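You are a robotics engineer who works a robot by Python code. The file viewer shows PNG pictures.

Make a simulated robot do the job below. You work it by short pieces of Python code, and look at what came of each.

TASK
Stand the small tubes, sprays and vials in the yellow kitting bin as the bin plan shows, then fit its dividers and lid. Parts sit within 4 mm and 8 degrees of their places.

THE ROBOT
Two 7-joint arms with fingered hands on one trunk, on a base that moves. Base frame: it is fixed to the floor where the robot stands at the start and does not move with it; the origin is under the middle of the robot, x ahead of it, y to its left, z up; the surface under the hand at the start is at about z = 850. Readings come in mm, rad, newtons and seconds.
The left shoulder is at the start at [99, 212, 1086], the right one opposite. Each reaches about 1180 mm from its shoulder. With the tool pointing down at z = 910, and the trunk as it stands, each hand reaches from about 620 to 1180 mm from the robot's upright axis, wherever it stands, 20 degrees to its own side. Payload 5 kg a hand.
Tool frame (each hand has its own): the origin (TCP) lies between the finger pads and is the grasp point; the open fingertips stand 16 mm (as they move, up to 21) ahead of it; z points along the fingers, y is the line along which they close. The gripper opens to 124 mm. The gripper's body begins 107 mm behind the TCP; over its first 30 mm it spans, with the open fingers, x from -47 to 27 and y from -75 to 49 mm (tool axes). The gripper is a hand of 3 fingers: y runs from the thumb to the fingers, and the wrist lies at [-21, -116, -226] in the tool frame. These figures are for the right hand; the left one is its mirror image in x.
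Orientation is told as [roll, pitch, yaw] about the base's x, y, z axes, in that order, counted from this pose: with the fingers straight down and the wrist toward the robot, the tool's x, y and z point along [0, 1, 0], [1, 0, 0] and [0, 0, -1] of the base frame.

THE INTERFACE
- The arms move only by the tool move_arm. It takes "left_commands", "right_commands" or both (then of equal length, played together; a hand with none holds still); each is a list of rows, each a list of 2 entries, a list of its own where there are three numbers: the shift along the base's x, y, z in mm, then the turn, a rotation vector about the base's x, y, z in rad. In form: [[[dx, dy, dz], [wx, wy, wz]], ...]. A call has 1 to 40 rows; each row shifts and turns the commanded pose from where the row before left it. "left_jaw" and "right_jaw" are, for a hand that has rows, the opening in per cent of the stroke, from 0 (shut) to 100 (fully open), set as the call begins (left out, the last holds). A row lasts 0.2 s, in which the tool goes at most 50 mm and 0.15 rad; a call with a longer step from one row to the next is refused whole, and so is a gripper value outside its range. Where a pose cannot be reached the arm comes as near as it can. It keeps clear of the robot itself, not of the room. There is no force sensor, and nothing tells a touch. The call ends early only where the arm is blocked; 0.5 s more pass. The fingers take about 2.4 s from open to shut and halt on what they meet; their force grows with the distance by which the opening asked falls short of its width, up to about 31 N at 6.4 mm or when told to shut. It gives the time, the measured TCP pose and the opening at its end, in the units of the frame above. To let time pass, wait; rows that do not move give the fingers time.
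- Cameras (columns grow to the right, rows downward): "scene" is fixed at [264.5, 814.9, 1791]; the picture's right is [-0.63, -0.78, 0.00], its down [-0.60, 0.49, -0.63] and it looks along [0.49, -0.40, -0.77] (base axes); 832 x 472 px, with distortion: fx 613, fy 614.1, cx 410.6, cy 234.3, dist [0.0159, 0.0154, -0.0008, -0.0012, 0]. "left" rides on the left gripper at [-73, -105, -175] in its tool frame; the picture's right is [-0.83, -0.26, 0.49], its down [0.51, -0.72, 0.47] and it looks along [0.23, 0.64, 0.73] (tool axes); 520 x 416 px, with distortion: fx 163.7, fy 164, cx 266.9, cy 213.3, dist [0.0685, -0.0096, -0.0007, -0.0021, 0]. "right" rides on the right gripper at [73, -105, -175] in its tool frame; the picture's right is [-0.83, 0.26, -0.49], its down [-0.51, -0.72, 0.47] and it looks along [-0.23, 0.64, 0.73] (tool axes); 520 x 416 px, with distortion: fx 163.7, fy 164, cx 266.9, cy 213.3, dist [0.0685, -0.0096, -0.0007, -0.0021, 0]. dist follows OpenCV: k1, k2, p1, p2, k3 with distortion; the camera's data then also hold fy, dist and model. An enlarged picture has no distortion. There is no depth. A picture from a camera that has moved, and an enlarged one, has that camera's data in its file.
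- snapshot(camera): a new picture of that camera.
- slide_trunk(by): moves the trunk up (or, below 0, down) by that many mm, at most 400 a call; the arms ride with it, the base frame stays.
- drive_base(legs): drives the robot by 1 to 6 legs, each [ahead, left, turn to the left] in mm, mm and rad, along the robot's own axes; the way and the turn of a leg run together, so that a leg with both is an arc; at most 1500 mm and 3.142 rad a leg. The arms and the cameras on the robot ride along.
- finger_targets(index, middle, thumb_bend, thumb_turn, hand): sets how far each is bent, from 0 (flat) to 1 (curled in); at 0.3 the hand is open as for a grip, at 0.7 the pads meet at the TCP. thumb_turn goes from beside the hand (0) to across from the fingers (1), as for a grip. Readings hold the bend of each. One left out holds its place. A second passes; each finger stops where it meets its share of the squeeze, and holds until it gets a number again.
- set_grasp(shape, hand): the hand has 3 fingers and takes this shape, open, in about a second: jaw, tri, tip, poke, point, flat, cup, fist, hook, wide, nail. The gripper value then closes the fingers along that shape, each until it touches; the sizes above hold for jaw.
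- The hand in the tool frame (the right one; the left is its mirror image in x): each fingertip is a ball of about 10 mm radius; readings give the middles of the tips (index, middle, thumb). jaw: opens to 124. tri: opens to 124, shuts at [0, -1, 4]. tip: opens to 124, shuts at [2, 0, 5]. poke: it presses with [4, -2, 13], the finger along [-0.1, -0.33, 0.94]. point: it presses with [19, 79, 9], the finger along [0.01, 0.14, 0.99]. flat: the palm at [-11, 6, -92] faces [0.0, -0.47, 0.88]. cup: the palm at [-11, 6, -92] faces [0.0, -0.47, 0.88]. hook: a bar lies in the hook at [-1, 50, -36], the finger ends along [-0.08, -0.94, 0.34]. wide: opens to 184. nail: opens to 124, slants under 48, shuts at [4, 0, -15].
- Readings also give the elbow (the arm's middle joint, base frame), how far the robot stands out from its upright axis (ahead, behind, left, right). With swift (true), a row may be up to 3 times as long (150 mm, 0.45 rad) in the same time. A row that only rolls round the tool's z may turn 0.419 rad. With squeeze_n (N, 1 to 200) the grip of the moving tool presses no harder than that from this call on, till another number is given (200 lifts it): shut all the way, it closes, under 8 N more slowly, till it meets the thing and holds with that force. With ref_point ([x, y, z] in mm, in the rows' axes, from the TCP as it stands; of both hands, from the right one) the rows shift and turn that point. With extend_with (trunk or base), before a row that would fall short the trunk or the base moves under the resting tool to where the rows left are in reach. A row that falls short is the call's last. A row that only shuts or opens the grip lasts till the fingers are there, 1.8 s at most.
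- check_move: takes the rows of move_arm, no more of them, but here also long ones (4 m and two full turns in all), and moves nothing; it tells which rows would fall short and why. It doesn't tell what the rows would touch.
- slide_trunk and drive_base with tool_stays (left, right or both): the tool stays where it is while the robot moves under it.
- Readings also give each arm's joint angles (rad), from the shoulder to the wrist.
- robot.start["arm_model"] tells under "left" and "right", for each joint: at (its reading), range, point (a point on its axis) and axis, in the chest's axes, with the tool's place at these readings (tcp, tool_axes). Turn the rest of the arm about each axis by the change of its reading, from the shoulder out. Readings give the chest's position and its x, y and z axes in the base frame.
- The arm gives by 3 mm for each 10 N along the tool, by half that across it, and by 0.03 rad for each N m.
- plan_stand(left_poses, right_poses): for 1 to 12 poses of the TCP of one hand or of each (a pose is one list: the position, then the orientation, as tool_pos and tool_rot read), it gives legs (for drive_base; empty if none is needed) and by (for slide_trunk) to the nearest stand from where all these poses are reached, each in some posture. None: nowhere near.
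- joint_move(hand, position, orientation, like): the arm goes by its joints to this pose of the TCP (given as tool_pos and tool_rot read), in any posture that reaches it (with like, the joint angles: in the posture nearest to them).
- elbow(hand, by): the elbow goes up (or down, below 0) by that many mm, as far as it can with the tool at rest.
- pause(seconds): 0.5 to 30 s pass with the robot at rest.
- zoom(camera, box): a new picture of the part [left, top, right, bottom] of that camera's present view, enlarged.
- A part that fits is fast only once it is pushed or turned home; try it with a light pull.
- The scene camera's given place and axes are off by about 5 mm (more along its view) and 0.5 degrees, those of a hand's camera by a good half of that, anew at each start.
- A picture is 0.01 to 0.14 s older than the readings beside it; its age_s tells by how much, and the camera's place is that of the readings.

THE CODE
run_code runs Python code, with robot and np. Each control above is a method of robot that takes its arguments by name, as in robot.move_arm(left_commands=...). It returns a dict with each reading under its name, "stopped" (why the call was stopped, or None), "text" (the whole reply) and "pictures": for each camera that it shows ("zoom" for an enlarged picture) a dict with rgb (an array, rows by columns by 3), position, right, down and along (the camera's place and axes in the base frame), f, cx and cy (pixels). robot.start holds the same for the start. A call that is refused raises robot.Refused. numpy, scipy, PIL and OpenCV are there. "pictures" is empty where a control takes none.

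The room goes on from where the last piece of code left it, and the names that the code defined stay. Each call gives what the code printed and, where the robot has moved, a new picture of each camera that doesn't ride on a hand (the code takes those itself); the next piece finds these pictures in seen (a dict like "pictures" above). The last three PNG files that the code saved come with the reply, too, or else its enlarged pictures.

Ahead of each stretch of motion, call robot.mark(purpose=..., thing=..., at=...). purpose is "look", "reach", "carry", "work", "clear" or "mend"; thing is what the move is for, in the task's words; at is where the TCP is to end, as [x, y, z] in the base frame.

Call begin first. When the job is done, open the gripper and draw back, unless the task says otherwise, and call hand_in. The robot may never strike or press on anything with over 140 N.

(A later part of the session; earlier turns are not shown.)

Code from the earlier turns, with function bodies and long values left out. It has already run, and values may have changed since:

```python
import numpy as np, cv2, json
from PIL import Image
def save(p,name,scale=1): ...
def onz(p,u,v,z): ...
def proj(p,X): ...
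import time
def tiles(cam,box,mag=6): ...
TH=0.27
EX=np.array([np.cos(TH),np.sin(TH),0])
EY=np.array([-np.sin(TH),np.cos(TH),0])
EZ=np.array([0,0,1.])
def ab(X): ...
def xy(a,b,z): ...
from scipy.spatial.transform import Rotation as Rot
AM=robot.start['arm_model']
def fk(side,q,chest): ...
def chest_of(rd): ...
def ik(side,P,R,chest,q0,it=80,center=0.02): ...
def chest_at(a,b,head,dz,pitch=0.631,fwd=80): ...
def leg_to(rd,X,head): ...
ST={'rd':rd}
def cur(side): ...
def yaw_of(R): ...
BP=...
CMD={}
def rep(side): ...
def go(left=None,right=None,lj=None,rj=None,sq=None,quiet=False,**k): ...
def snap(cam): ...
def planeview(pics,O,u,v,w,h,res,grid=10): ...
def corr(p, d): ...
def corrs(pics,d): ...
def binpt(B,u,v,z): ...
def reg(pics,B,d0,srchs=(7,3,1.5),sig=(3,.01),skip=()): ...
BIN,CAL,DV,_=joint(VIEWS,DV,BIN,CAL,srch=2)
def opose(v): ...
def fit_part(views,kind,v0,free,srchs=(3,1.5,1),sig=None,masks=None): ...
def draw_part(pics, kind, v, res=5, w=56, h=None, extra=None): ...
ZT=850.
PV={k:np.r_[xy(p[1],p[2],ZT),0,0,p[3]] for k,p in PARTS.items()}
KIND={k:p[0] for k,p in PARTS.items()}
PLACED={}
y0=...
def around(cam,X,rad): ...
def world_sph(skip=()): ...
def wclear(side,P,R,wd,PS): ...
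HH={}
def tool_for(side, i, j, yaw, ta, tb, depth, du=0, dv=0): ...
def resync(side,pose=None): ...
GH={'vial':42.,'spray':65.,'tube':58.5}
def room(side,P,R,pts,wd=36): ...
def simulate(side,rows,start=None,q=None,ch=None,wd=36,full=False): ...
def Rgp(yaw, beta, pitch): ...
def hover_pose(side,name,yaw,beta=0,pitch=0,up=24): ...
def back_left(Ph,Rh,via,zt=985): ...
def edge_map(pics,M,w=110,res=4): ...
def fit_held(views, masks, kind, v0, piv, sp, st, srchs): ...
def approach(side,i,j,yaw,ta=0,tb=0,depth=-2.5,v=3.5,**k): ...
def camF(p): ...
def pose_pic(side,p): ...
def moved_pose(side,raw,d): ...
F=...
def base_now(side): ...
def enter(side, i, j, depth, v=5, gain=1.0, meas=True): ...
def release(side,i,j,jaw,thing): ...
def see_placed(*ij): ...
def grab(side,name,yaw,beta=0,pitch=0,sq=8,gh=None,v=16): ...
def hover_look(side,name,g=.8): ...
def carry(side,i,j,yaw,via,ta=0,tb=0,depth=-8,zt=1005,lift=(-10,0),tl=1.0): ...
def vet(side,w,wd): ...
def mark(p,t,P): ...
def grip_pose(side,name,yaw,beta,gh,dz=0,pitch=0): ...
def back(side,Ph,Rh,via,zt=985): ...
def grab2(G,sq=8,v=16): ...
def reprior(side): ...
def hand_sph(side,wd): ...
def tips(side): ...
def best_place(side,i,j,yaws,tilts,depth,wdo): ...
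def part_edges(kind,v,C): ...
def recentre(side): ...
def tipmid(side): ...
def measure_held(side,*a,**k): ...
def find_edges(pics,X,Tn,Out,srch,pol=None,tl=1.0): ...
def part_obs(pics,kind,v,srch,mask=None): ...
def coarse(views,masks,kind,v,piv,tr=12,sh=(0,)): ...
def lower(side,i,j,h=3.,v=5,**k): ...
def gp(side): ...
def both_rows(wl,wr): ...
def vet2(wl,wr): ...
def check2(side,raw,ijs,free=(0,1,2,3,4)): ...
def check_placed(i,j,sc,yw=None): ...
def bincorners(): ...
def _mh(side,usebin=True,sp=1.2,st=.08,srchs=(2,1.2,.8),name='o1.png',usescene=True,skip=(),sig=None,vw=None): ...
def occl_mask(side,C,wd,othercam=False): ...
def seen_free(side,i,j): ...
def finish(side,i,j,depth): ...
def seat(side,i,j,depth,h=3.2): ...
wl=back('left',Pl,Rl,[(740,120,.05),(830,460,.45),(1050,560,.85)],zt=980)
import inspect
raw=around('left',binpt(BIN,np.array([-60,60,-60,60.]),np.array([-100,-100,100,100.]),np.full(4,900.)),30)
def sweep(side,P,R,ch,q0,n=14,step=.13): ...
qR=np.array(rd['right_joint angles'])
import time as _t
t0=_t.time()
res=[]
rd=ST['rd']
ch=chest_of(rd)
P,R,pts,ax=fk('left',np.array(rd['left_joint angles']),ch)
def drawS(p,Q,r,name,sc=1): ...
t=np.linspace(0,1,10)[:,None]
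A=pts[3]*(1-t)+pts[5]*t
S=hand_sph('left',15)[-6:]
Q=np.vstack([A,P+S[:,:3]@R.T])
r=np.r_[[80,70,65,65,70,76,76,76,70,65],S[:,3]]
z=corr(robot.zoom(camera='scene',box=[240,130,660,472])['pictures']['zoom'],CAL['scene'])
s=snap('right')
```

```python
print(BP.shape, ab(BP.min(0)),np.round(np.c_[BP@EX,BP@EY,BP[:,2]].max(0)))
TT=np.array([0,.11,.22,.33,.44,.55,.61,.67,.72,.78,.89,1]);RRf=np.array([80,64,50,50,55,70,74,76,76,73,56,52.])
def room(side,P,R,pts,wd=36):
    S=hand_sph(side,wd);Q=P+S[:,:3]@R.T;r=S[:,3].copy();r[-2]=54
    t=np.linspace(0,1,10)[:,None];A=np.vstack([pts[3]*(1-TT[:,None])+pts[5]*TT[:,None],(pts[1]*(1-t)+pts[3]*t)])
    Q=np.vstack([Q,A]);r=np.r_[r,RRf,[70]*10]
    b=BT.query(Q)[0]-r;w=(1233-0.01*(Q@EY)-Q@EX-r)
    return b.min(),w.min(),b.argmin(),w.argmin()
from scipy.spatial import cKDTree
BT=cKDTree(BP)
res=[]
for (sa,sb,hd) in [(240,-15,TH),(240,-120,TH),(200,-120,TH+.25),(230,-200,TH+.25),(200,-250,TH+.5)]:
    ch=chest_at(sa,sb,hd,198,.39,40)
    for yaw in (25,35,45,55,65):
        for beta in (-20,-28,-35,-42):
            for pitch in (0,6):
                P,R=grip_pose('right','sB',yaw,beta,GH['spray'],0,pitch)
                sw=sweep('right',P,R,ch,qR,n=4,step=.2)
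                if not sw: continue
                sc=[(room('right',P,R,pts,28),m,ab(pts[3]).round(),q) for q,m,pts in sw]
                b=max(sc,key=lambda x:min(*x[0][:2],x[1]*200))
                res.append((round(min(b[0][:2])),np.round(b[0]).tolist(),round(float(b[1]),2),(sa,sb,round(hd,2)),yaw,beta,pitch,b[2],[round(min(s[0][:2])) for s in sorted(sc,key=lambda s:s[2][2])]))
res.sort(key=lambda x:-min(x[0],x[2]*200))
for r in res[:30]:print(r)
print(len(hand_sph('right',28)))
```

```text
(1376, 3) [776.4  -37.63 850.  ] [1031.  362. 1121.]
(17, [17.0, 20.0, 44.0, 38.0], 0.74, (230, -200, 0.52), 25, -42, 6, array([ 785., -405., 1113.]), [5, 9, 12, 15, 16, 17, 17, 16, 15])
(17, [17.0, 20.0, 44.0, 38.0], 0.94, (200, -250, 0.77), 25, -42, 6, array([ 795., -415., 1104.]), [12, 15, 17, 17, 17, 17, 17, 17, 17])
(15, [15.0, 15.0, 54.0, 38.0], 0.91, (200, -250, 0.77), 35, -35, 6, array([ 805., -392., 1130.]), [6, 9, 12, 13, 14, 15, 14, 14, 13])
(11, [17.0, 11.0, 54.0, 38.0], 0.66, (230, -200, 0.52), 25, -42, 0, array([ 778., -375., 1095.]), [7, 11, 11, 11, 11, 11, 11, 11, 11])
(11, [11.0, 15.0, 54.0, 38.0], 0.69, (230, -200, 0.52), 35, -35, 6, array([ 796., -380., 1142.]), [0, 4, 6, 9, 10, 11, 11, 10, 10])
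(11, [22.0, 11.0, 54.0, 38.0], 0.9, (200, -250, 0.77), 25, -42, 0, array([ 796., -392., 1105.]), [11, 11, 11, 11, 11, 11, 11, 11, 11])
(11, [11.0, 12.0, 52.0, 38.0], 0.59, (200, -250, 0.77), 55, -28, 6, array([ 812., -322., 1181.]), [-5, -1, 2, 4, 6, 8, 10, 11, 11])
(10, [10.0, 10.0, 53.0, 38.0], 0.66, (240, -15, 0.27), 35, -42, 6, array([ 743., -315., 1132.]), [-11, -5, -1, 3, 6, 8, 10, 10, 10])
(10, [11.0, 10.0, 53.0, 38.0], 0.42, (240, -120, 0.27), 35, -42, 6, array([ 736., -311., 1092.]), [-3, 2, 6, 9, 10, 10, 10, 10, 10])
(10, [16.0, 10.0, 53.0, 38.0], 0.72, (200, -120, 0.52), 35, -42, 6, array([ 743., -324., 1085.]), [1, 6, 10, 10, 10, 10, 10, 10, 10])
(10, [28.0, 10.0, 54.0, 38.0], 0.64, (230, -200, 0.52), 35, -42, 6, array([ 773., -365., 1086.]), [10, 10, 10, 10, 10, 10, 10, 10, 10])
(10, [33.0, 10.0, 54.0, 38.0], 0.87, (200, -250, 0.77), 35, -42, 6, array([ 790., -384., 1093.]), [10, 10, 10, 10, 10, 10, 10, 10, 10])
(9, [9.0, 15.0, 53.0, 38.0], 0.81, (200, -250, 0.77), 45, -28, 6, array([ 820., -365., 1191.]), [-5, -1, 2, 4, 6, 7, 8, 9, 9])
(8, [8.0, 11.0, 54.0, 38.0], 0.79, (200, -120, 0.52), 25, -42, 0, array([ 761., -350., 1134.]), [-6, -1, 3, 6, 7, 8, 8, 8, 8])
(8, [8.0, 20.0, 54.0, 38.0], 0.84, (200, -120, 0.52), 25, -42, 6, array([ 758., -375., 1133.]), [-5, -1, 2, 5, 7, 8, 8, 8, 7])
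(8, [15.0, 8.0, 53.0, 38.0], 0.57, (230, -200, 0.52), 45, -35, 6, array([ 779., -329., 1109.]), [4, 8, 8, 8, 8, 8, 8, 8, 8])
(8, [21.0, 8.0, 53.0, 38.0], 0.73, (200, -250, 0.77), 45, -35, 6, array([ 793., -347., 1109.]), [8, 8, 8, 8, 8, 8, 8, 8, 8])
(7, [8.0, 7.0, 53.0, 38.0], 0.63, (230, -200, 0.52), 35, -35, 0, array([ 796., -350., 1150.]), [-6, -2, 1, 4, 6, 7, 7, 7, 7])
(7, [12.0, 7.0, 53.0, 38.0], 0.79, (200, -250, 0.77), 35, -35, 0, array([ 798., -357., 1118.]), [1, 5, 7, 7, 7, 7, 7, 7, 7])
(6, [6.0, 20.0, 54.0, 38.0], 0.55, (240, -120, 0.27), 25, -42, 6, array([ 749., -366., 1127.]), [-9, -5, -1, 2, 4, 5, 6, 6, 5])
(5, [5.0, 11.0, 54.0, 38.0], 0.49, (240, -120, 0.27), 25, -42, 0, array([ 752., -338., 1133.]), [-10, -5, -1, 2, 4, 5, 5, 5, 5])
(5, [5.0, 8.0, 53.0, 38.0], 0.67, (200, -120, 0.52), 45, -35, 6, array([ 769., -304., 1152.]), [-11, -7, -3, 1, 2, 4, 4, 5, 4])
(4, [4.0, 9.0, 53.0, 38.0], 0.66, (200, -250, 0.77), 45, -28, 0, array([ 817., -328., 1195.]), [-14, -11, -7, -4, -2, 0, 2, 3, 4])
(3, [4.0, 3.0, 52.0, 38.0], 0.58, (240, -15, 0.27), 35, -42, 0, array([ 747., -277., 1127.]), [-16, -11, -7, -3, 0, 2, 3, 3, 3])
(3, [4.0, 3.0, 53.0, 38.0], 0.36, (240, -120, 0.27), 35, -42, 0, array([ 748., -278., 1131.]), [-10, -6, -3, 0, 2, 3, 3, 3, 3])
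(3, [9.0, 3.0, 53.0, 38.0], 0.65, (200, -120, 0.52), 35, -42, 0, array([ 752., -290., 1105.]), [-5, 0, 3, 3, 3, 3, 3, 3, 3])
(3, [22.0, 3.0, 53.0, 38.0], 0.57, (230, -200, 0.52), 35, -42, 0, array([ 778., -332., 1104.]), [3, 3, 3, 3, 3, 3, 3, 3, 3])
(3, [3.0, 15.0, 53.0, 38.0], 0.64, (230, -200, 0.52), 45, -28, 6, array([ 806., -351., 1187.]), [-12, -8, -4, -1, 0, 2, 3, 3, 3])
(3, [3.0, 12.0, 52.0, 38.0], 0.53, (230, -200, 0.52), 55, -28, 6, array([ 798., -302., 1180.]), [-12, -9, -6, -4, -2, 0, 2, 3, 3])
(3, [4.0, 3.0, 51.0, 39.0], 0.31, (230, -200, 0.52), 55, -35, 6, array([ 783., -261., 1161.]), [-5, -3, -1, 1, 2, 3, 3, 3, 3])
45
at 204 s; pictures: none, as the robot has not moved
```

```python
def fakehold(side,name,yaw,beta,pitch):
    P,R=grip_pose(side,name,yaw,beta,GH[KIND[name]],0,pitch);O,Ro=opose(PV[name]);HH[side]=dict(side=side,name=name,kind=KIND[name],O=R.T@(O-P),R=R.T@Ro)
print({k:round(float(v[1])) for k,v in PLACED.items()})
ys=np.arange(-30,200,10)
print('      ',' '.join('%4d'%y for y in ys))
for fill in (None,0,90):
    if fill is not None: PLACED[(0,1)]=('tube',fill)
    PS=world_sph()
    for yaw,beta,pitch in [(25,-42,6),(35,-35,6),(45,-28,6)]:
        fakehold('right','sB',yaw,beta,pitch)
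        for d in (9,12):
            print(fill,beta,d,' '.join('%4.0f'%min(wclear('right',*tool_for('right',0,0,y,0,0,d),w_,PS) for w_ in(16.6,24)) for y in ys))
    PLACED.pop((0,1),None)
print('tube')
for fill in (None,1):
    if fill: PLACED[(0,0)]=('spray',0)
    PS=world_sph();fakehold('right','wR3',153,0,0)
    for d in (9,12):
        print(fill,d,' '.join('%4.0f'%min(wclear('right',*tool_for('right',0,1,y,0,0,d),w_,PS) for w_ in(4,15)) for y in ys))
    PLACED.pop((0,0),None)
HH.pop('right')
```

```text
{(0, -1): -87, (1, 1): -71, (1, -2): 0, (-1, 0): 0, (1, 2): -43, (0, 2): 68, (-1, 2): 36, (1, -1): 92, (0, -2): 21, (-1, -2): 52, (-1, -1): 109, (-1, 1): -79, (1, 0): -74}
        -30  -20  -10    0   10   20   30   40   50   60   70   80   90  100  110  120  130  140  150  160  170  180  190
None -42 9    0   -2   -3   -1    1    5    6    6    6    6    5    6    6    8    9    6    2   -0   -3   -5   -5   -4   -1
None -42 12   -1   -4   -5   -3   -0    2    3    4    3    3    3    3    4    6    8    4    0   -3   -5   -7   -7   -5   -2
None -35 9    0   -2   -3   -1    1    4    8    9    8    7    6    6    7    8   10    6    3    0   -3   -5   -5   -4   -1
None -35 12   -1   -4   -5   -3   -0    3    5    6    5    5    4    4    5    6    8    5    1   -2   -5   -7   -7   -5   -2
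None -28 9    0   -2   -3   -2    1    4    8   10    9    8    7    7    7    8   10    7    4    0   -3   -5   -5   -4   -1
None -28 12   -1   -4   -5   -4   -1    3    7    7    7    6    5    5    5    7    8    6    2   -1   -4   -7   -7   -5   -2
0 -42 9    0   -2   -3   -1    1    5    6    6    6    4    0   -2   -2   -1    2    5    2   -0   -3   -5   -5   -4   -1
0 -42 12   -1   -4   -5   -3   -0    2    3    4    3    2   -1   -4   -4   -2    0    3    0   -3   -5   -7   -7   -5   -2
0 -35 9    0   -2   -3   -1    1    4    8    9    7    4    1   -2   -2   -1    2    5    3    0   -3   -5   -5   -4   -1
0 -35 12   -1   -4   -5   -3   -0    3    5    6    5    2   -1   -4   -4   -3    1    4    1   -2   -5   -7   -7   -5   -2
0 -28 9    0   -2   -3   -2    1    4    8   10    7    4    1   -1   -2   -1    2    5    4    0   -3   -5   -5   -4   -1
0 -28 12   -1   -4   -5   -4   -1    3    7    7    6    3   -1   -3   -4   -3    0    4    2   -1   -4   -7   -7   -5   -2
90 -42 9    0   -2   -3   -1    1    5    6    6    6    6    5    6    6    8    9    6    2   -0   -3   -5   -5   -4   -1
90 -42 12   -1   -4   -5   -3   -0    2    3    4    3    3    3    3    4    6    7    4    0   -3   -5   -7   -7   -5   -2
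90 -35 9    0   -2   -3   -1    1    4    8    9    8    7    6    6    7    8   10    6    3    0   -3   -5   -5   -4   -1
90 -35 12   -1   -4   -5   -3   -0    3    5    6    5    5    4    4    5    6    8    5    1   -2   -5   -7   -7   -5   -2
90 -28 9    0   -2   -3   -2    1    4    8   10    9    8    7    7    7    8   10    7    4    0   -3   -5   -5   -4   -1
90 -28 12   -1   -4   -5   -4   -1    3    7    7    7    6    5    5    5    7    8    6    2   -1   -4   -7   -7   -5   -2
tube
None 9   -1   -3   -4   -3   -1    2    5    8   11   12   14   14   14   14   12   10    7    4    0   -3   -5   -4   -2
None 12   -2   -4   -5   -4   -2    1    4    8    9    9   12   12   12   12   12    9    7    3   -1   -4   -6   -6   -3
1 9   -1   -3   -4   -3   -1    2    5    8    9    6    4    3    3    4    6    9    7    4    0   -3   -5   -4   -2
1 12   -2   -4   -5   -4   -2    1    4    8    9    6    3    1    1    2    5    8    7    3   -1   -4   -6   -6   -3
at 204 s; pictures: none, as the robot has not moved
```

```python
qL=np.array(rd['left_joint angles'])
fakehold('right','wR3',153,0,0);pt=tool_for('right',0,1,100,0,0,12)
fakehold('right','sB',30,-39,6);ps=tool_for('right',0,0,40,0,0,10);HH.pop('right')
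poses=[('wR3','right',grip_pose('right','wR3',153,0,58.5,0,0)),('wR3b','right',grip_pose('right','wR3',148,8,58.5,0,0)),('pt','right',pt),('sB','right',grip_pose('right','sB',30,-39,65,0,6)),('sBh','right',grip_pose('right','sB',30,-39,65,28,6)),('ps','right',ps),
 ('rackL','right',(xy(912,-298,915),Rgp(90,0,0))),('rackR','right',(xy(912,-406,915),Rgp(90,0,0))),('slotL','right',(xy(700,12,925),Rgp(90,0,0))),('slotR','right',(xy(700,-120,925),Rgp(90,0,0))),
 ('lid','left',(xy(710,312,868),Rgp(8,0,0))),('lidon','left',(xy(700,-54,950),Rgp(0,0,0))),('wait','left',(xy(560,200,1000),Rgp(-40,0,0)))]
for st in [(200,-250,.77),(215,-230,.67),(180,-280,.87),(220,-300,.72)]:
    ch=chest_at(*st,198,.39,40);print(st)
    for n,s,(P,R) in poses:
        q,e,m,pts=ik(s,P,R,ch,qR if s=='right' else qL,it=60)
        print('  ',n,round(e),round(m.min(),2),q.round(2),np.round(room(s,P,R,pts,28)),ab(pts[3]).round())
```

```text
(200, -250, 0.77)
   wR3 0 0.37 [ 1.62  0.68 -1.24  1.    1.92 -1.64 -1.74] [66. 31. 39. 43.] [ 813. -468. 1169.]
   wR3b 0 0.5 [ 1.52  0.76 -1.11  1.14  1.9  -1.5  -1.71] [68. 53. 38. 43.] [ 799. -514. 1148.]
   pt 0 0.37 [ 1.43  0.85 -1.29  2.14  1.24 -1.   -0.04] [150. 382.   0.  45.] [ 777. -560. 1124.]
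   sB 0 0.91 [ 1.48  0.51 -1.11  1.01  1.42 -0.59  0.49] [19. 16. 54. 38.] [ 796. -402. 1105.]
   sBh 0 0.93 [ 1.51  0.53 -1.11  1.04  1.4  -0.62  0.54] [14. 16. 54. 38.] [ 801. -407. 1117.]
   ps 0 0.2 [ 1.09  1.14 -1.15  2.31  0.7  -0.59  1.31] [119. 442.  37.  38.] [ 694. -702. 1123.]
   rackL 0 0.63 [ 1.27  1.37 -1.1   1.89  1.81 -0.89 -0.75] [178. 250.  38.  43.] [ 670. -761. 1219.]
   rackR 0 0.66 [ 1.22  1.55 -1.14  1.85  2.04 -0.86 -1.04] [286. 251.  38.  43.] [ 619. -806. 1270.]
   slotL 0 0.35 [ 1.45  0.81 -1.31  2.16  1.07 -1.03  0.25] [158. 376.   0.  45.] [ 782. -542. 1122.]
   slotR 0 0.18 [ 1.35  1.13 -1.25  2.33  1.15 -0.93  0.11] [161. 432.  13.  45.] [ 728. -679. 1163.]
   lid 0 0.63 [ 1.58  1.06 -1.52  1.89  0.91 -0.82  0.68] [130. 467.  28.  20.] [ 176.  433. 1192.]
   lidon 0 0.23 [ 1.7   0.59 -1.6   2.28  0.68 -1.36  1.26] [145. 478.  28.  38.] [ 389.  365. 1181.]
   wait 0 0.29 [ 1.77  1.31 -1.52  2.23  1.67 -0.88 -0.37] [315. 614.  26.  38.] [  68.  436. 1262.]
(215, -230, 0.67)
   wR3 0 0.36 [ 1.64  0.59 -1.27  1.    1.92 -1.65 -1.75] [66. 31. 39. 43.] [ 811. -466. 1168.]
   wR3b 0 0.49 [ 1.55  0.67 -1.15  1.14  1.89 -1.51 -1.71] [68. 53. 38. 43.] [ 796. -511. 1146.]
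   pt 0 0.37 [ 1.44  0.77 -1.31  2.14  1.23 -1.03 -0.06] [150. 390.   0.  45.] [ 769. -560. 1113.]
   sB 0 0.83 [ 1.49  0.43 -1.12  1.01  1.4  -0.61  0.48] [18. 16. 54. 38.] [ 792. -399. 1099.]
   sBh 0 0.84 [ 1.52  0.44 -1.12  1.05  1.39 -0.64  0.52] [13. 16. 54. 38.] [ 797. -404. 1111.]
   ps 0 0.2 [ 1.12  1.07 -1.19  2.31  0.75 -0.61  1.23] [119. 442.  37.  38.] [ 677. -702. 1104.]
   rackL 0 0.63 [ 1.3   1.27 -1.11  1.88  1.77 -0.95 -0.75] [178. 250.  38.  43.] [ 660. -758. 1196.]
   rackR 0 0.67 [ 1.23  1.45 -1.1   1.85  1.97 -0.94 -1.01] [286. 251.  38.  43.] [ 608. -805. 1240.]
   slotL 0 0.35 [ 1.45  0.73 -1.33  2.17  1.07 -1.05  0.23] [158. 384.   0.  45.] [ 775. -542. 1112.]
   slotR 0 0.18 [ 1.36  1.05 -1.27  2.33  1.16 -0.96  0.08] [161. 441.  13.  53.] [ 716. -679. 1146.]
   lid 0 0.51 [ 1.54  1.21 -1.52  2.    0.84 -0.82  0.79] [130. 467.  28.  20.] [ 189.  461. 1208.]
   lidon 0 0.14 [ 1.69  0.67 -1.61  2.37  0.65 -1.42  1.35] [145. 478.  28.  38.] [ 434.  384. 1181.]
   wait 0 0.18 [ 1.76  1.47 -1.53  2.33  1.64 -0.85 -0.32] [315. 614.  26.  38.] [  76.  454. 1274.]
(180, -280, 0.87)
   wR3 0 0.37 [ 1.61  0.74 -1.2   0.95  1.92 -1.64 -1.75] [66. 31. 39. 43.] [ 811. -465. 1170.]
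   wR3b 0 0.51 [ 1.5   0.82 -1.07  1.1   1.91 -1.5  -1.71] [68. 53. 38. 43.] [ 798. -513. 1151.]
   pt 0 0.41 [ 1.42  0.92 -1.26  2.11  1.25 -0.97 -0.03] [150. 378.   0.  45.] [ 781. -560. 1135.]
   sB 0 0.92 [ 1.48  0.57 -1.08  0.95  1.46 -0.58  0.46] [18. 16. 54. 38.] [ 793. -398. 1111.]
   sBh 0 0.96 [ 1.51  0.59 -1.09  0.99  1.44 -0.6   0.51] [13. 16. 54. 38.] [ 798. -405. 1124.]
   ps 0 0.23 [ 1.07  1.2  -1.12  2.29  0.65 -0.56  1.4 ] [119. 442.  37.  38.] [ 709. -700. 1139.]
   rackL 0 0.64 [ 1.24  1.44 -1.11  1.87  1.85 -0.83 -0.75] [178. 250.  38.  43.] [ 680. -764. 1239.]
   rackR 0 0.67 [ 1.24  1.62 -1.2   1.85  2.09 -0.8  -1.05] [286. 251.  38.  43.] [ 632. -808. 1292.]
   slotL 0 0.38 [ 1.44  0.88 -1.29  2.13  1.07 -1.01  0.26] [158. 373.   0.  45.] [ 785. -542. 1134.]
   slotR 0 0.21 [ 1.34  1.19 -1.24  2.31  1.15 -0.9   0.15] [161. 422.  13.  45.] [ 738. -678. 1177.]
   lid 0 0.78 [ 1.62  0.9  -1.52  1.73  1.   -0.81  0.55] [130. 467.  28.  20.] [ 164.  392. 1181.]
   lidon 0 0.33 [ 1.71  0.52 -1.59  2.18  0.73 -1.28  1.14] [145. 478.  28.  38.] [ 338.  335. 1181.]
   wait 0 0.43 [ 1.77  1.15 -1.49  2.09  1.73 -0.93 -0.46] [315. 614.  26.  38.] [  57.  403. 1249.]
(220, -300, 0.72)
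   wR3 0 0.39 [ 1.64  0.54 -1.25  0.96  1.9  -1.62 -1.7 ] [66. 31. 39. 43.] [ 828. -485. 1164.]
   wR3b 0 0.53 [ 1.55  0.63 -1.13  1.12  1.87 -1.48 -1.65] [68. 53. 38. 43.] [ 816. -533. 1142.]
   pt 0 0.44 [ 1.46  0.67 -1.33  2.07  1.18 -1.04  0.02] [150. 359.   0.  45.] [ 800. -557. 1108.]
   sB 0 0.77 [ 1.51  0.36 -1.13  0.93  1.36 -0.59  0.53] [20. 16. 44. 38.] [ 804. -409. 1104.]
   sBh 0 0.78 [ 1.54  0.38 -1.13  0.97  1.34 -0.62  0.58] [16. 16. 44. 38.] [ 810. -415. 1116.]
   ps 0 0.24 [ 1.11  0.94 -1.16  2.28  0.65 -0.72  1.32] [119. 442.  37.  38.] [ 717. -704. 1068.]
   rackL 0 0.6 [ 1.33  1.23 -1.13  1.91  1.67 -0.92 -0.6 ] [178. 250.  38.  43.] [ 703. -790. 1187.]
   rackR 0 0.6 [ 1.24  1.42 -1.1   1.91  1.87 -0.89 -0.85] [286. 251.  38.  43.] [ 648. -848. 1233.]
   slotL 0 0.43 [ 1.48  0.63 -1.34  2.09  1.02 -1.07  0.3 ] [158. 355.   0.  45.] [ 803. -537. 1108.]
   slotR 0 0.22 [ 1.4   0.93 -1.29  2.29  1.08 -1.01  0.21] [161. 394.  13.  45.] [ 765. -676. 1130.]
   lid 0 0.65 [ 1.58  1.19 -1.52  1.86  0.99 -0.74  0.58] [130. 467.  28.  20.] [ 171.  389. 1211.]
   lidon 0 0.16 [ 1.67  0.78 -1.57  2.35  0.69 -1.3   1.2 ] [145. 478.  28.  38.] [ 359.  349. 1185.]
   wait 0 0.32 [ 1.77  1.46 -1.52  2.19  1.79 -0.89 -0.54] [315. 614.  26.  38.] [  53.  378. 1274.]
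at 204 s; pictures: none, as the robot has not moved
```

```python
for c in ('right','left'):
    p=robot.start['pictures'][c];print(c,ab(p['position']).round(),ab(p['along']).round(2),ab(p['right']).round(2))
a=np.hstack([np.array(robot.start['pictures'][c]['rgb']).astype(np.uint8) for c in('left','right')])
Image.fromarray(a).resize((1664,666),Image.LANCZOS).save('o1.png')
s=snap('scene');im=np.array(s['rgb']).astype(np.uint8).copy()
for aa in range(0,1300,200):
    for bb in range(-1400,400,200):
        for z,c in((0,(255,0,0)),):
            u=proj(s,xy(aa,bb,z)[None])[0]
            if 0<u[0]<832 and 0<u[1]<472 and aa<700: cv2.putText(im,'%d,%d'%(aa/100,bb/100),tuple(u.astype(int)),0,.35,c,1)
Image.fromarray(im).resize((1248,708)).save('o2.png')
s=snap('left');save(s,'o3.png',2)
```

```text
right [ 603.   -9. 1285.] [ 0.56 -0.39 -0.73] [ 0.03 -0.87  0.49]
left [ 547.  474. 1344.] [ 0.68  0.05 -0.73] [-0.47 -0.73 -0.49]
at 204 s; pictures: o1.png, o2.png, o3.png
```

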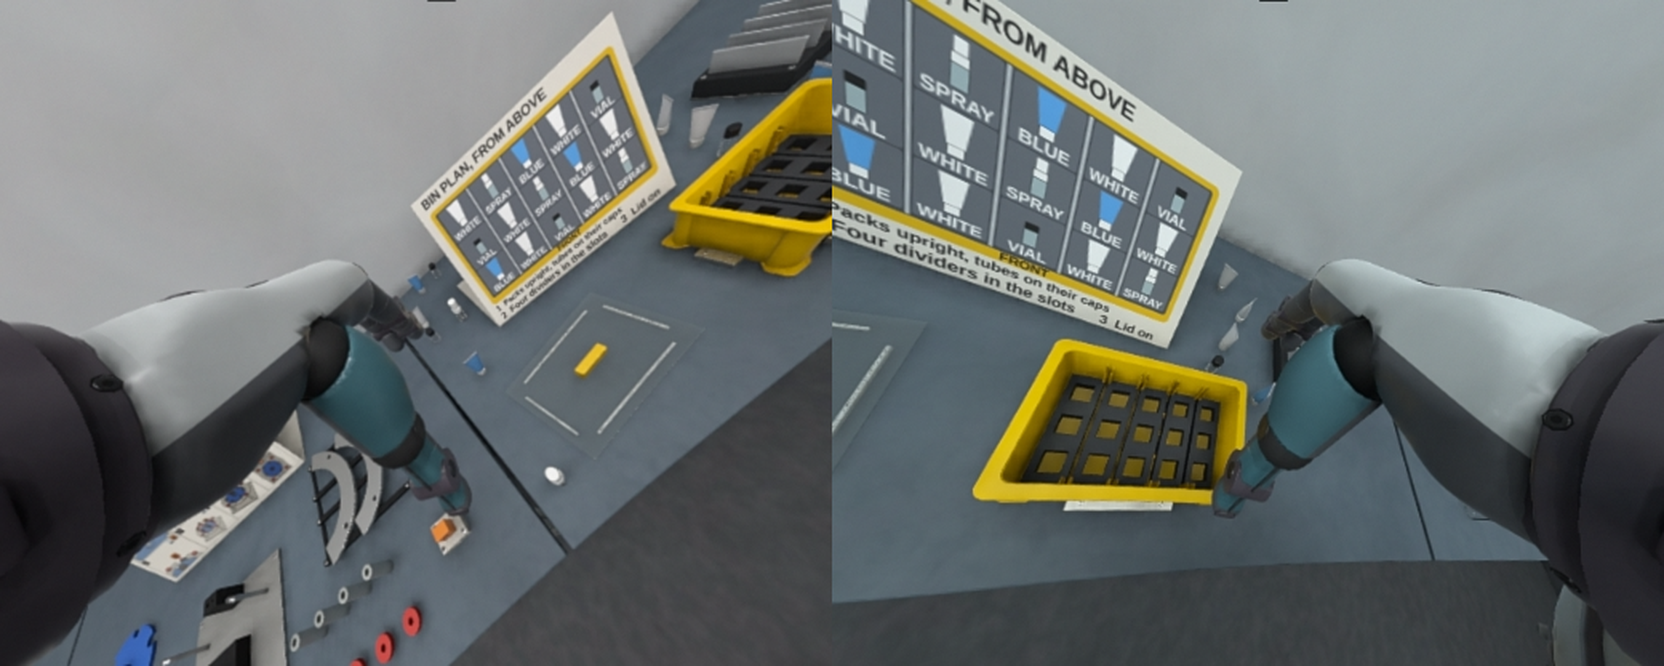

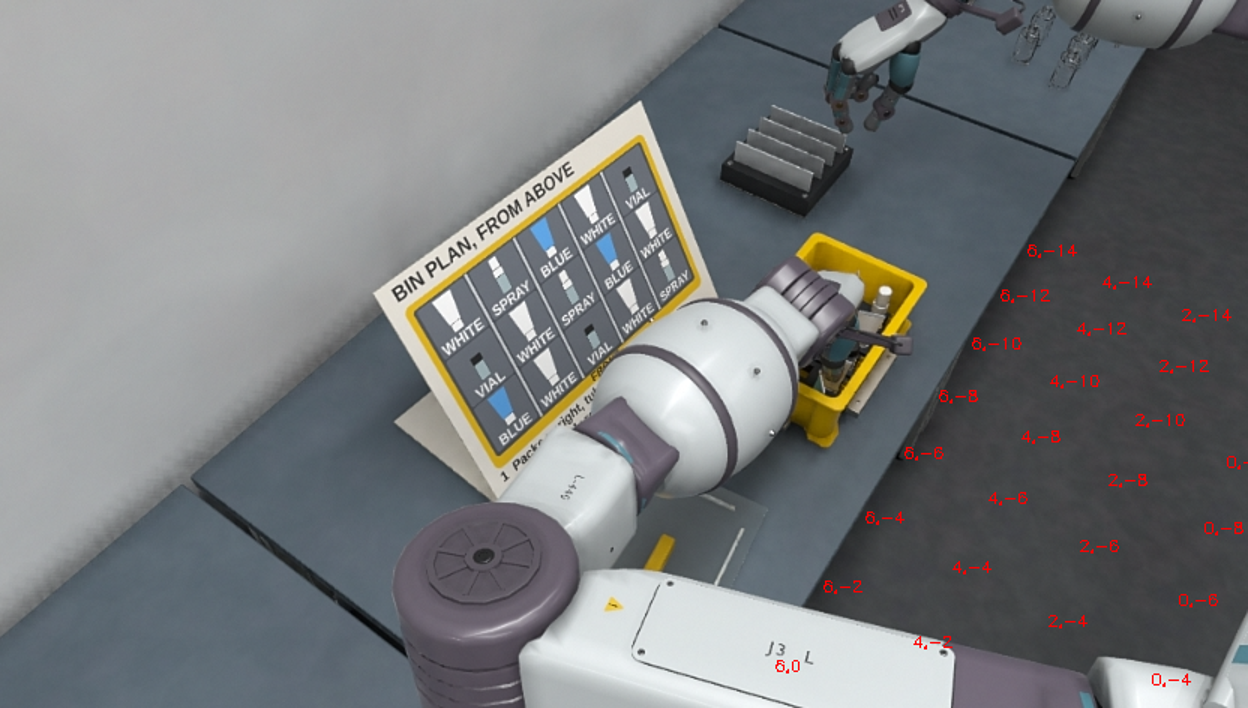

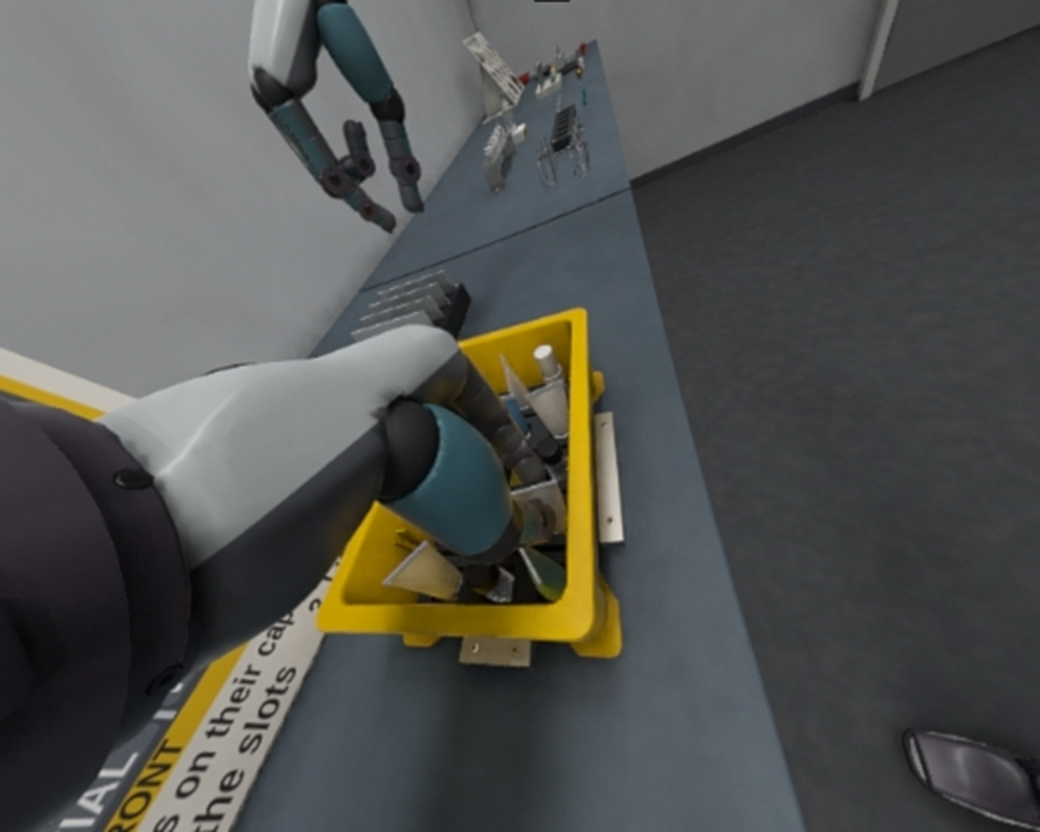

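```python
s=snap('left');rd=ST['rd']
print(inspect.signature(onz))
F=onz(s,[452,368],30);print('foot tip',ab(F))
x0,y0,h0=rd['robot x, y, heading']
STAND=(180,-290,.85);X1=xy(STAND[0],STAND[1],0)
leg=leg_to(rd,X1,STAND[2]);print(leg)
def base_at(t):
    a,l,th=np.array(leg)*t
    V=np.eye(2) if abs(th)<1e-6 else np.array([[np.sin(th),-(1-np.cos(th))],[1-np.cos(th),np.sin(th)]])/th
    c,s_=np.cos(h0),np.sin(h0);p=np.array([x0,y0])+np.array([[c,-s_],[s_,c]])@V@[a,l]
    return np.r_[p,0],th
def ride(P,R,t):
    p,th=base_at(t);Rz=Rot.from_euler('z',th).as_matrix();return p+Rz@(P-[x0,y0,0]),Rz@R
p1,th=base_at(1);Rz=Rot.from_euler('z',th).as_matrix()
Pw,Rw=xy(570,190,1010),Rgp(-32,0,0)
Pw0,Rw0=np.array([x0,y0,0])+Rz.T@(Pw-p1),Rz.T@Rw;print('left wait before drive',ab(Pw0),yaw_of(Rw0))
PS=world_sph()
for t in np.linspace(0,1,6):
    p,th_=base_at(t);ch=chest_at(*ab(p)[:2],h0+th_,198,.39,40);o=[]
    for sd,(P,R),q in(('left',ride(Pw0,Rw0,t),qL),('right',ride(*cur('right'),t),qR)):
        q,e,m,pts=ik(sd,P,R,ch,q,it=30);o.append((ab(P).round(),round(yaw_of(R)),np.round(room(sd,P,R,pts)[:2]),round(wclear(sd,P,R,15,PS))))
    print(round(t,1),ab(p).round(),ab(ride(F,np.eye(3),t)[0]).round(),o)
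P,R=CMD['left'];up=-R[:,2]*.5+EZ*.5;up/=up[2]
wl=[(P+20*up,R,14),(P+up*50,R,35),(xy(675,120,1005),R,48),(Pw0,Rw0,48)]
vet('left',wl,15)
```

```text
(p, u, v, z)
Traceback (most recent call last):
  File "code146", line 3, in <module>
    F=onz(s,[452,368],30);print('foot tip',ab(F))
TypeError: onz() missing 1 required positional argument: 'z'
at 204 s; pictures: none, as the robot has not moved
```

```python
F=onz(s,452,368,30);print('foot tip',ab(F))
x0,y0,h0=rd['robot x, y, heading']
STAND=(180,-290,.85);X1=xy(STAND[0],STAND[1],0)
leg=leg_to(rd,X1,STAND[2]);print(leg)
def base_at(t):
    a,l,th=np.array(leg)*t
    V=np.eye(2) if abs(th)<1e-6 else np.array([[np.sin(th),-(1-np.cos(th))],[1-np.cos(th),np.sin(th)]])/th
    c,s_=np.cos(h0),np.sin(h0);p=np.array([x0,y0])+np.array([[c,-s_],[s_,c]])@V@[a,l]
    return np.r_[p,0],th
def ride(P,R,t):
    p,th=base_at(t);Rz=Rot.from_euler('z',th).as_matrix();return p+Rz@(P-[x0,y0,0]),Rz@R
p1,th=base_at(1);Rz=Rot.from_euler('z',th).as_matrix()
Pw,Rw=xy(570,190,1010),Rgp(-32,0,0)
Pw0,Rw0=np.array([x0,y0,0])+Rz.T@(Pw-p1),Rz.T@Rw;print('left wait before drive',ab(Pw0),yaw_of(Rw0))
PS=world_sph()
for t in np.linspace(0,1,6):
    p,th_=base_at(t);ch=chest_at(*ab(p)[:2],h0+th_,198,.39,40);o=[]
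    for sd,(P,R),q in(('left',ride(Pw0,Rw0,t),qL),('right',ride(*cur('right'),t),qR)):
        q,e,m,pts=ik(sd,P,R,ch,q,it=30);o.append((ab(P).round(),round(yaw_of(R)),np.round(room(sd,P,R,pts)[:2]),round(wclear(sd,P,R,15,PS))))
    print(round(t,1),ab(p).round(),ab(ride(F,np.eye(3),t)[0]).round(),o)
P,R=CMD['left'];up=-R[:,2]*.5+EZ*.5;up/=up[2]
wl=[(P+20*up,R,14),(P+up*50,R,35),(xy(675,120,1005),R,48),(Pw0,Rw0,48)]
vet('left',wl,15)
```

```text
foot tip [246.26  67.28  30.  ]
[-84.88820954890134, -506.2752539964666, 0.6739999999999999]
left wait before drive [ 745.61  343.83 1010.  ] -70.61735539181748
0.0 [141. 212.   0.] [246.  67.  30.] [(array([ 746.,  344., 1010.]), -71, array([177., 440.]), 144), (array([ 800., -300., 1031.]), 40, array([225., 379.]), 101)]
0.2 [122. 112.   0.] [245. -18.  30.] [(array([ 703.,  323., 1010.]), -63, array([210., 479.]), 144), (array([ 843., -308., 1031.]), 48, array([212., 338.]), 95)]
0.4 [116.   9.   0.] [ 255. -103.   30.] [(array([ 663.,  297., 1010.]), -55, array([240., 515.]), 144), (array([ 887., -309., 1031.]), 55, array([199., 297.]), 95)]
0.6 [124. -93.   0.] [ 277. -185.   30.] [(array([ 627.,  266., 1010.]), -47, array([266., 549.]), 144), (array([ 931., -305., 1031.]), 63, array([185., 257.]), 95)]
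0.8 [ 145. -194.    0.] [ 310. -264.   30.] [(array([ 596.,  230., 1010.]), -40, array([288., 578.]), 144), (array([ 973., -295., 1031.]), 71, array([172., 218.]), 96)]
1.0 [ 180. -290.    0.] [ 352. -338.   30.] [(array([ 570.,  190., 1010.]), -32, array([306., 603.]), 125), (array([1014., -279., 1031.]), 79, array([157., 170.]), 101)]
hand 7.0 [142.8, 143.7, 144.3] part None
left 11 board 175 wall 438 elbowz 1220 marg 0.34 err 0 elbow [ 475.  822. 1257.] q [ 1.8   1.17 -1.51  2.12  1.62 -0.9  -0.24] | ['every row is in reach']
at 204 s; pictures: scene
```

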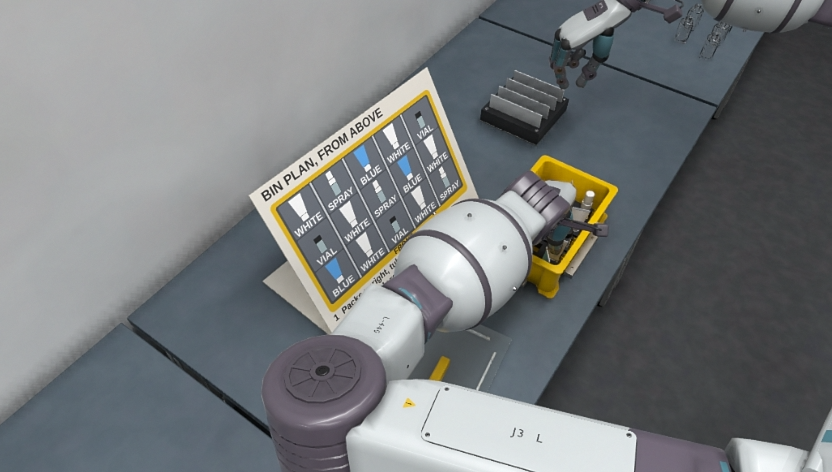

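```python
mark('clear','white tube',Pw0); go(left=wl)
time.sleep(.5)
LID1=around('left',np.array([xy(a_,b_,z_) for a_,b_,z_ in[(766,454,850),(802,209,850),(640,182,850),(603,433,850)]]+list(bincorners())),30)
print(len(LID1));save(snap('left'),'o1.png',2)
RB1=around('right',bincorners(),40)
Image.fromarray(check2('right',RB1,[(-1,1),(1,0),(1,1),(0,-1)])).save('o2.png')
```

```text
left ab [ 746.8  343.7 1010.6] yaw -70.3 z-axis [ 0.3 -0.3] gap 14.6 tips [[-2.4, 16.6, 5.5], [0.3, -17.7, 2.5]] elbow [ 479.  824. 1297.] err [ 1.2 -0.2  0.6]
15
(-1, 1) tube offset [  0.8   0.6 853.6] tilt [ 0.  -0.1] -79 [(25, 32), (25, 26)]
(1, 0) tube offset [ -0.1   0.7 853.5] tilt [-0.  0.] -74 [(24, 24), (20, 20)]
(1, 1) spray offset [  0.5  -0.2 853.5] tilt [0.1 0.2] -71 [(32, 34), (29, 31)]
(0, -1) tube offset [  0.1  -1.4 853.5] tilt [-0.2  0.6] -88 [(31, 32), (27, 27)]
at 207 s; pictures: scene, o1.png, o2.png
```

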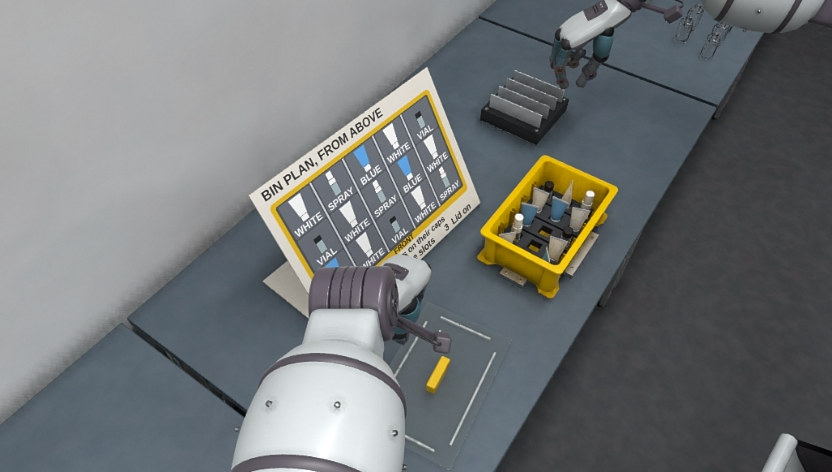

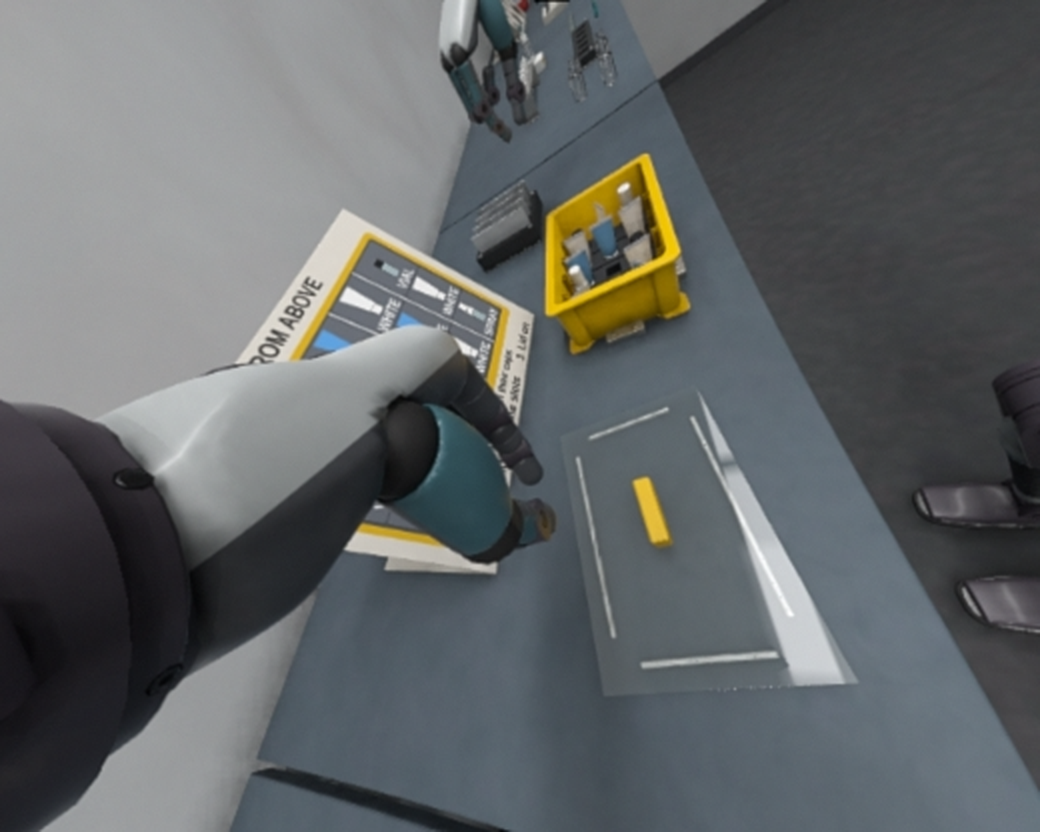

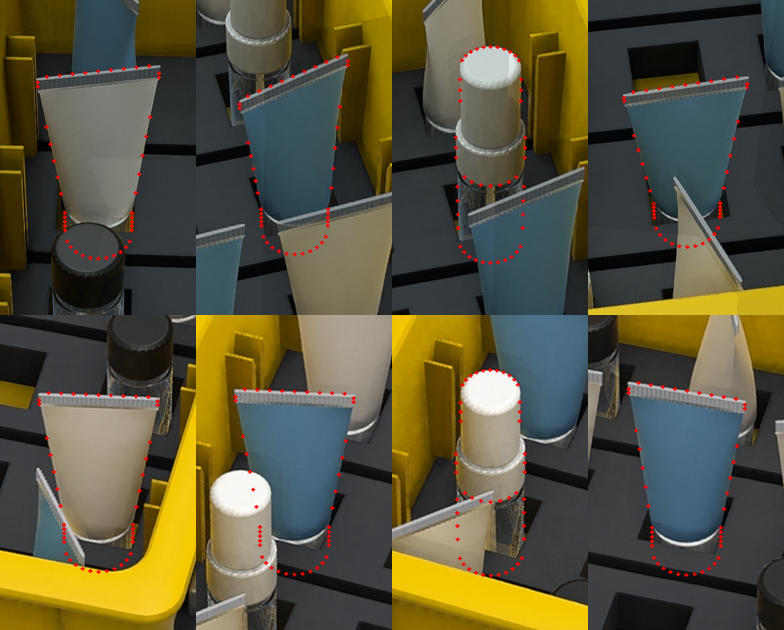

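```python
rd=ST['rd'];leg=leg_to(rd,X1,STAND[2]);print(leg)
mark('reach','white tube',grip_pose('right','wR3',153,0,58.5)[0])
r=robot.drive_base(legs=[leg]);ST['rd']=r;print(r['stopped'],r['robot x, y, heading'],ab(np.r_[r['robot x, y, heading'][:2],0]),r['stands out'],r['chest position'])
for s_ in('left','right'):resync(s_);rep(s_)
time.sleep(.5)
save(snap('right'),'o1.png',2);save(snap('left'),'o2.png',2)
```

```text
[-84.79941066227198, -506.32527476401003, 0.6739999999999999]
None [255.6, -230.3, 0.869] [ 184.91 -290.13    0.  ] [760.0, 260.0, 725.0, 743.0] [282.3, -201.9, 1295.1]
left ab [ 566.1  193.  1011.5] yaw -30.7 z-axis [0.6 0.1] gap 14.6 tips [[-2.4, 16.6, 5.5], [0.3, -17.7, 2.5]] elbow [  56.  389. 1301.] err [0. 0. 0.]
right ab [1016.9 -269.4 1030.3] yaw 79.5 z-axis [-0.1 -0.2] gap 15.5 tips [[1.9, 17.1, 5.5], [0.0, -16.9, 2.3]] elbow [ 731. -722. 1235.] err [0. 0. 0.]
at 212 s; pictures: scene, o1.png, o2.png
```

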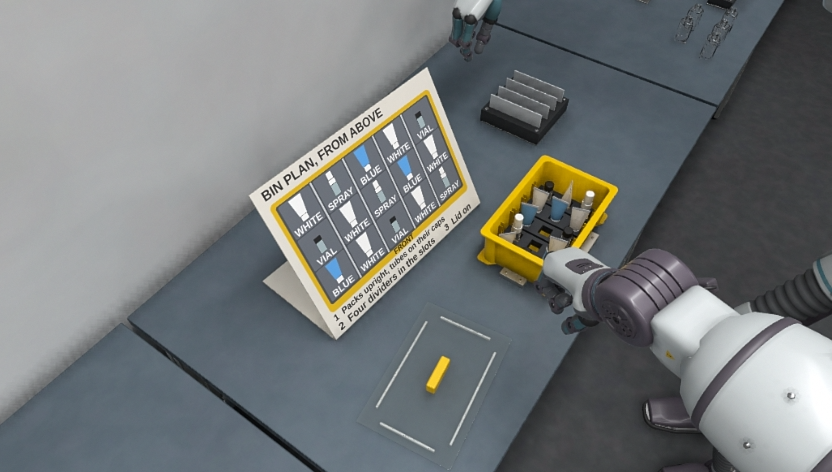

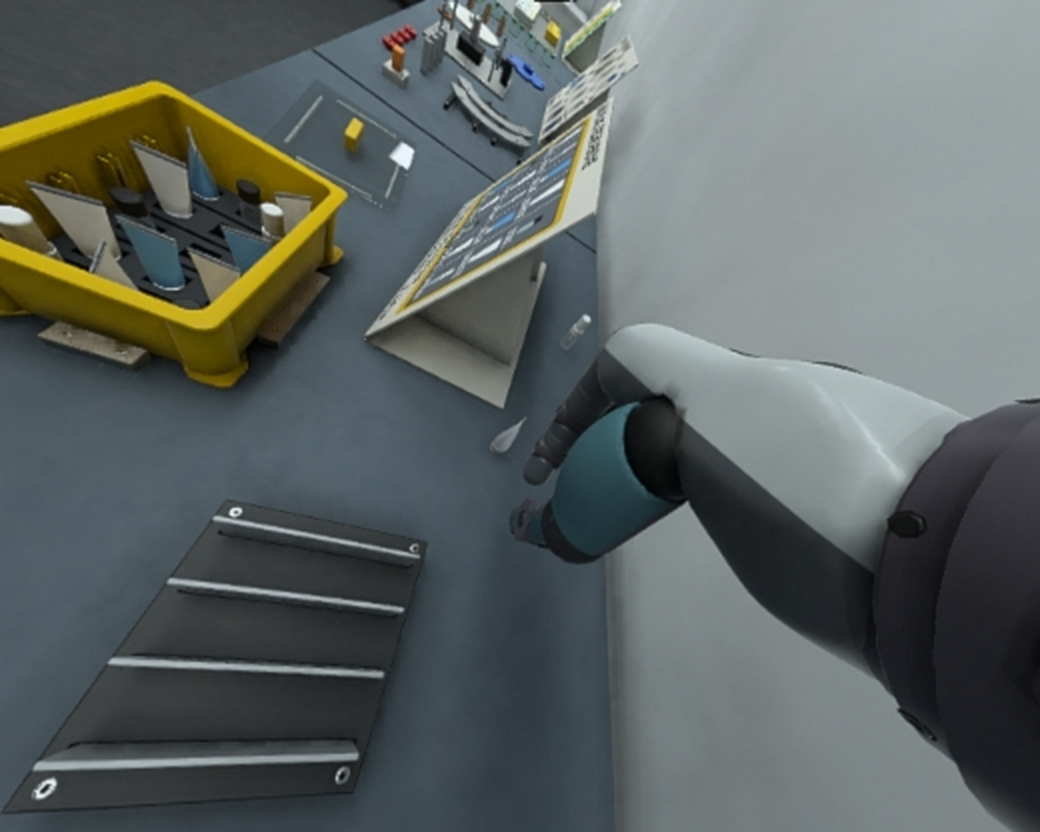

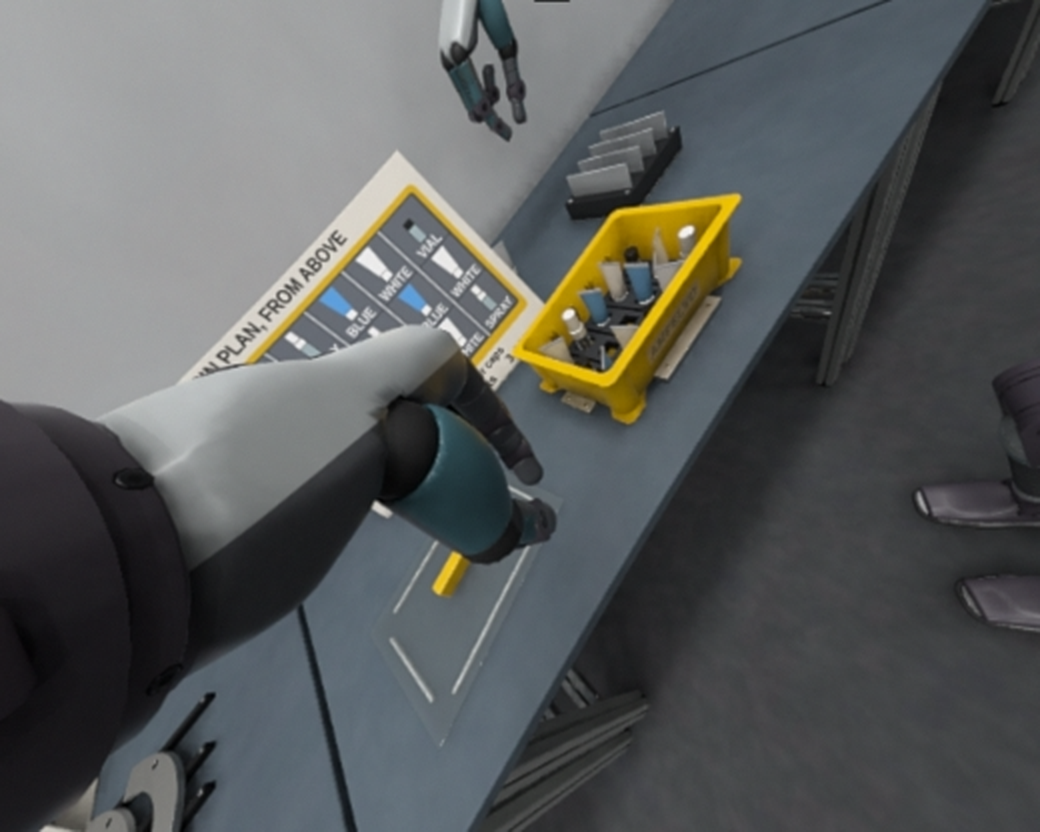

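```python
RC=tiles('right',[0,20,330,416]);print(len(RC))
dRC,o,e=reg(RC,BIN,CAL['right'],srchs=(6,3,1.5,1),sig=(2,.004),skip=list(PLACED))
p0=pose_pic('right',RC[0]);p2=moved_pose('right',RC[0],dRC);print(len(o),e,'shift',ab(p2[0]-p0[0]).round(1),np.degrees(Rot.from_matrix(p2[1]@p0[1].T).as_rotvec()).round(2))
LC=around('left',np.vstack([bincorners(),xy(912,-350,900),xy(710,312,850)]),70)
dLC,o,e=reg(LC,BIN,CAL['left'],srchs=(6,3,1.5,1),sig=(2,.004),skip=list(PLACED))
p0=pose_pic('left',LC[0]);p2=moved_pose('left',LC[0],dLC);print(len(o),e,'shift',ab(p2[0]-p0[0]).round(1),np.degrees(Rot.from_matrix(p2[1]@p0[1].T).as_rotvec()).round(2))
pc=corrs(RC,dRC);ims=[]
for n in('wR3','sB'):
    v,q,_=fit_part([pc],KIND[n],PV[n],[0,1]+([5] if KIND[n]=='tube' else []),srchs=(5,3,1.5,1))
    print(n,ab(PV[n][:3]).round(1),ab(v[:3]).round(1),v[5].round(1),q);ims.append(draw_part(pc,KIND[n],v,res=5,w=90,h=110))
Image.fromarray(np.hstack(ims)).save('o1.png')
Image.fromarray(planeview(pc,xy(1150,0,ZT),-EY,-EX,500,300,2,grid=20)).save('o2.png')
```

```text
35
50 0.023092468860389997 shift [-1.2 -1.  -0.2] [ 0.06  0.04 -0.06]
66 0.05582856450984112 shift [-1.1 -0.9  0.5] [ 0.11  0.1  -0.07]
wR3 [1043.3 -135.5  849.5] [1042.8 -135.1  849.5] -27.6 [(31, 31)]
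sB [1134.6  128.1  849.5] [1133.1  129.5  849.5] -0.0 [(40, 49)]
at 212 s; pictures: o1.png, o2.png
```

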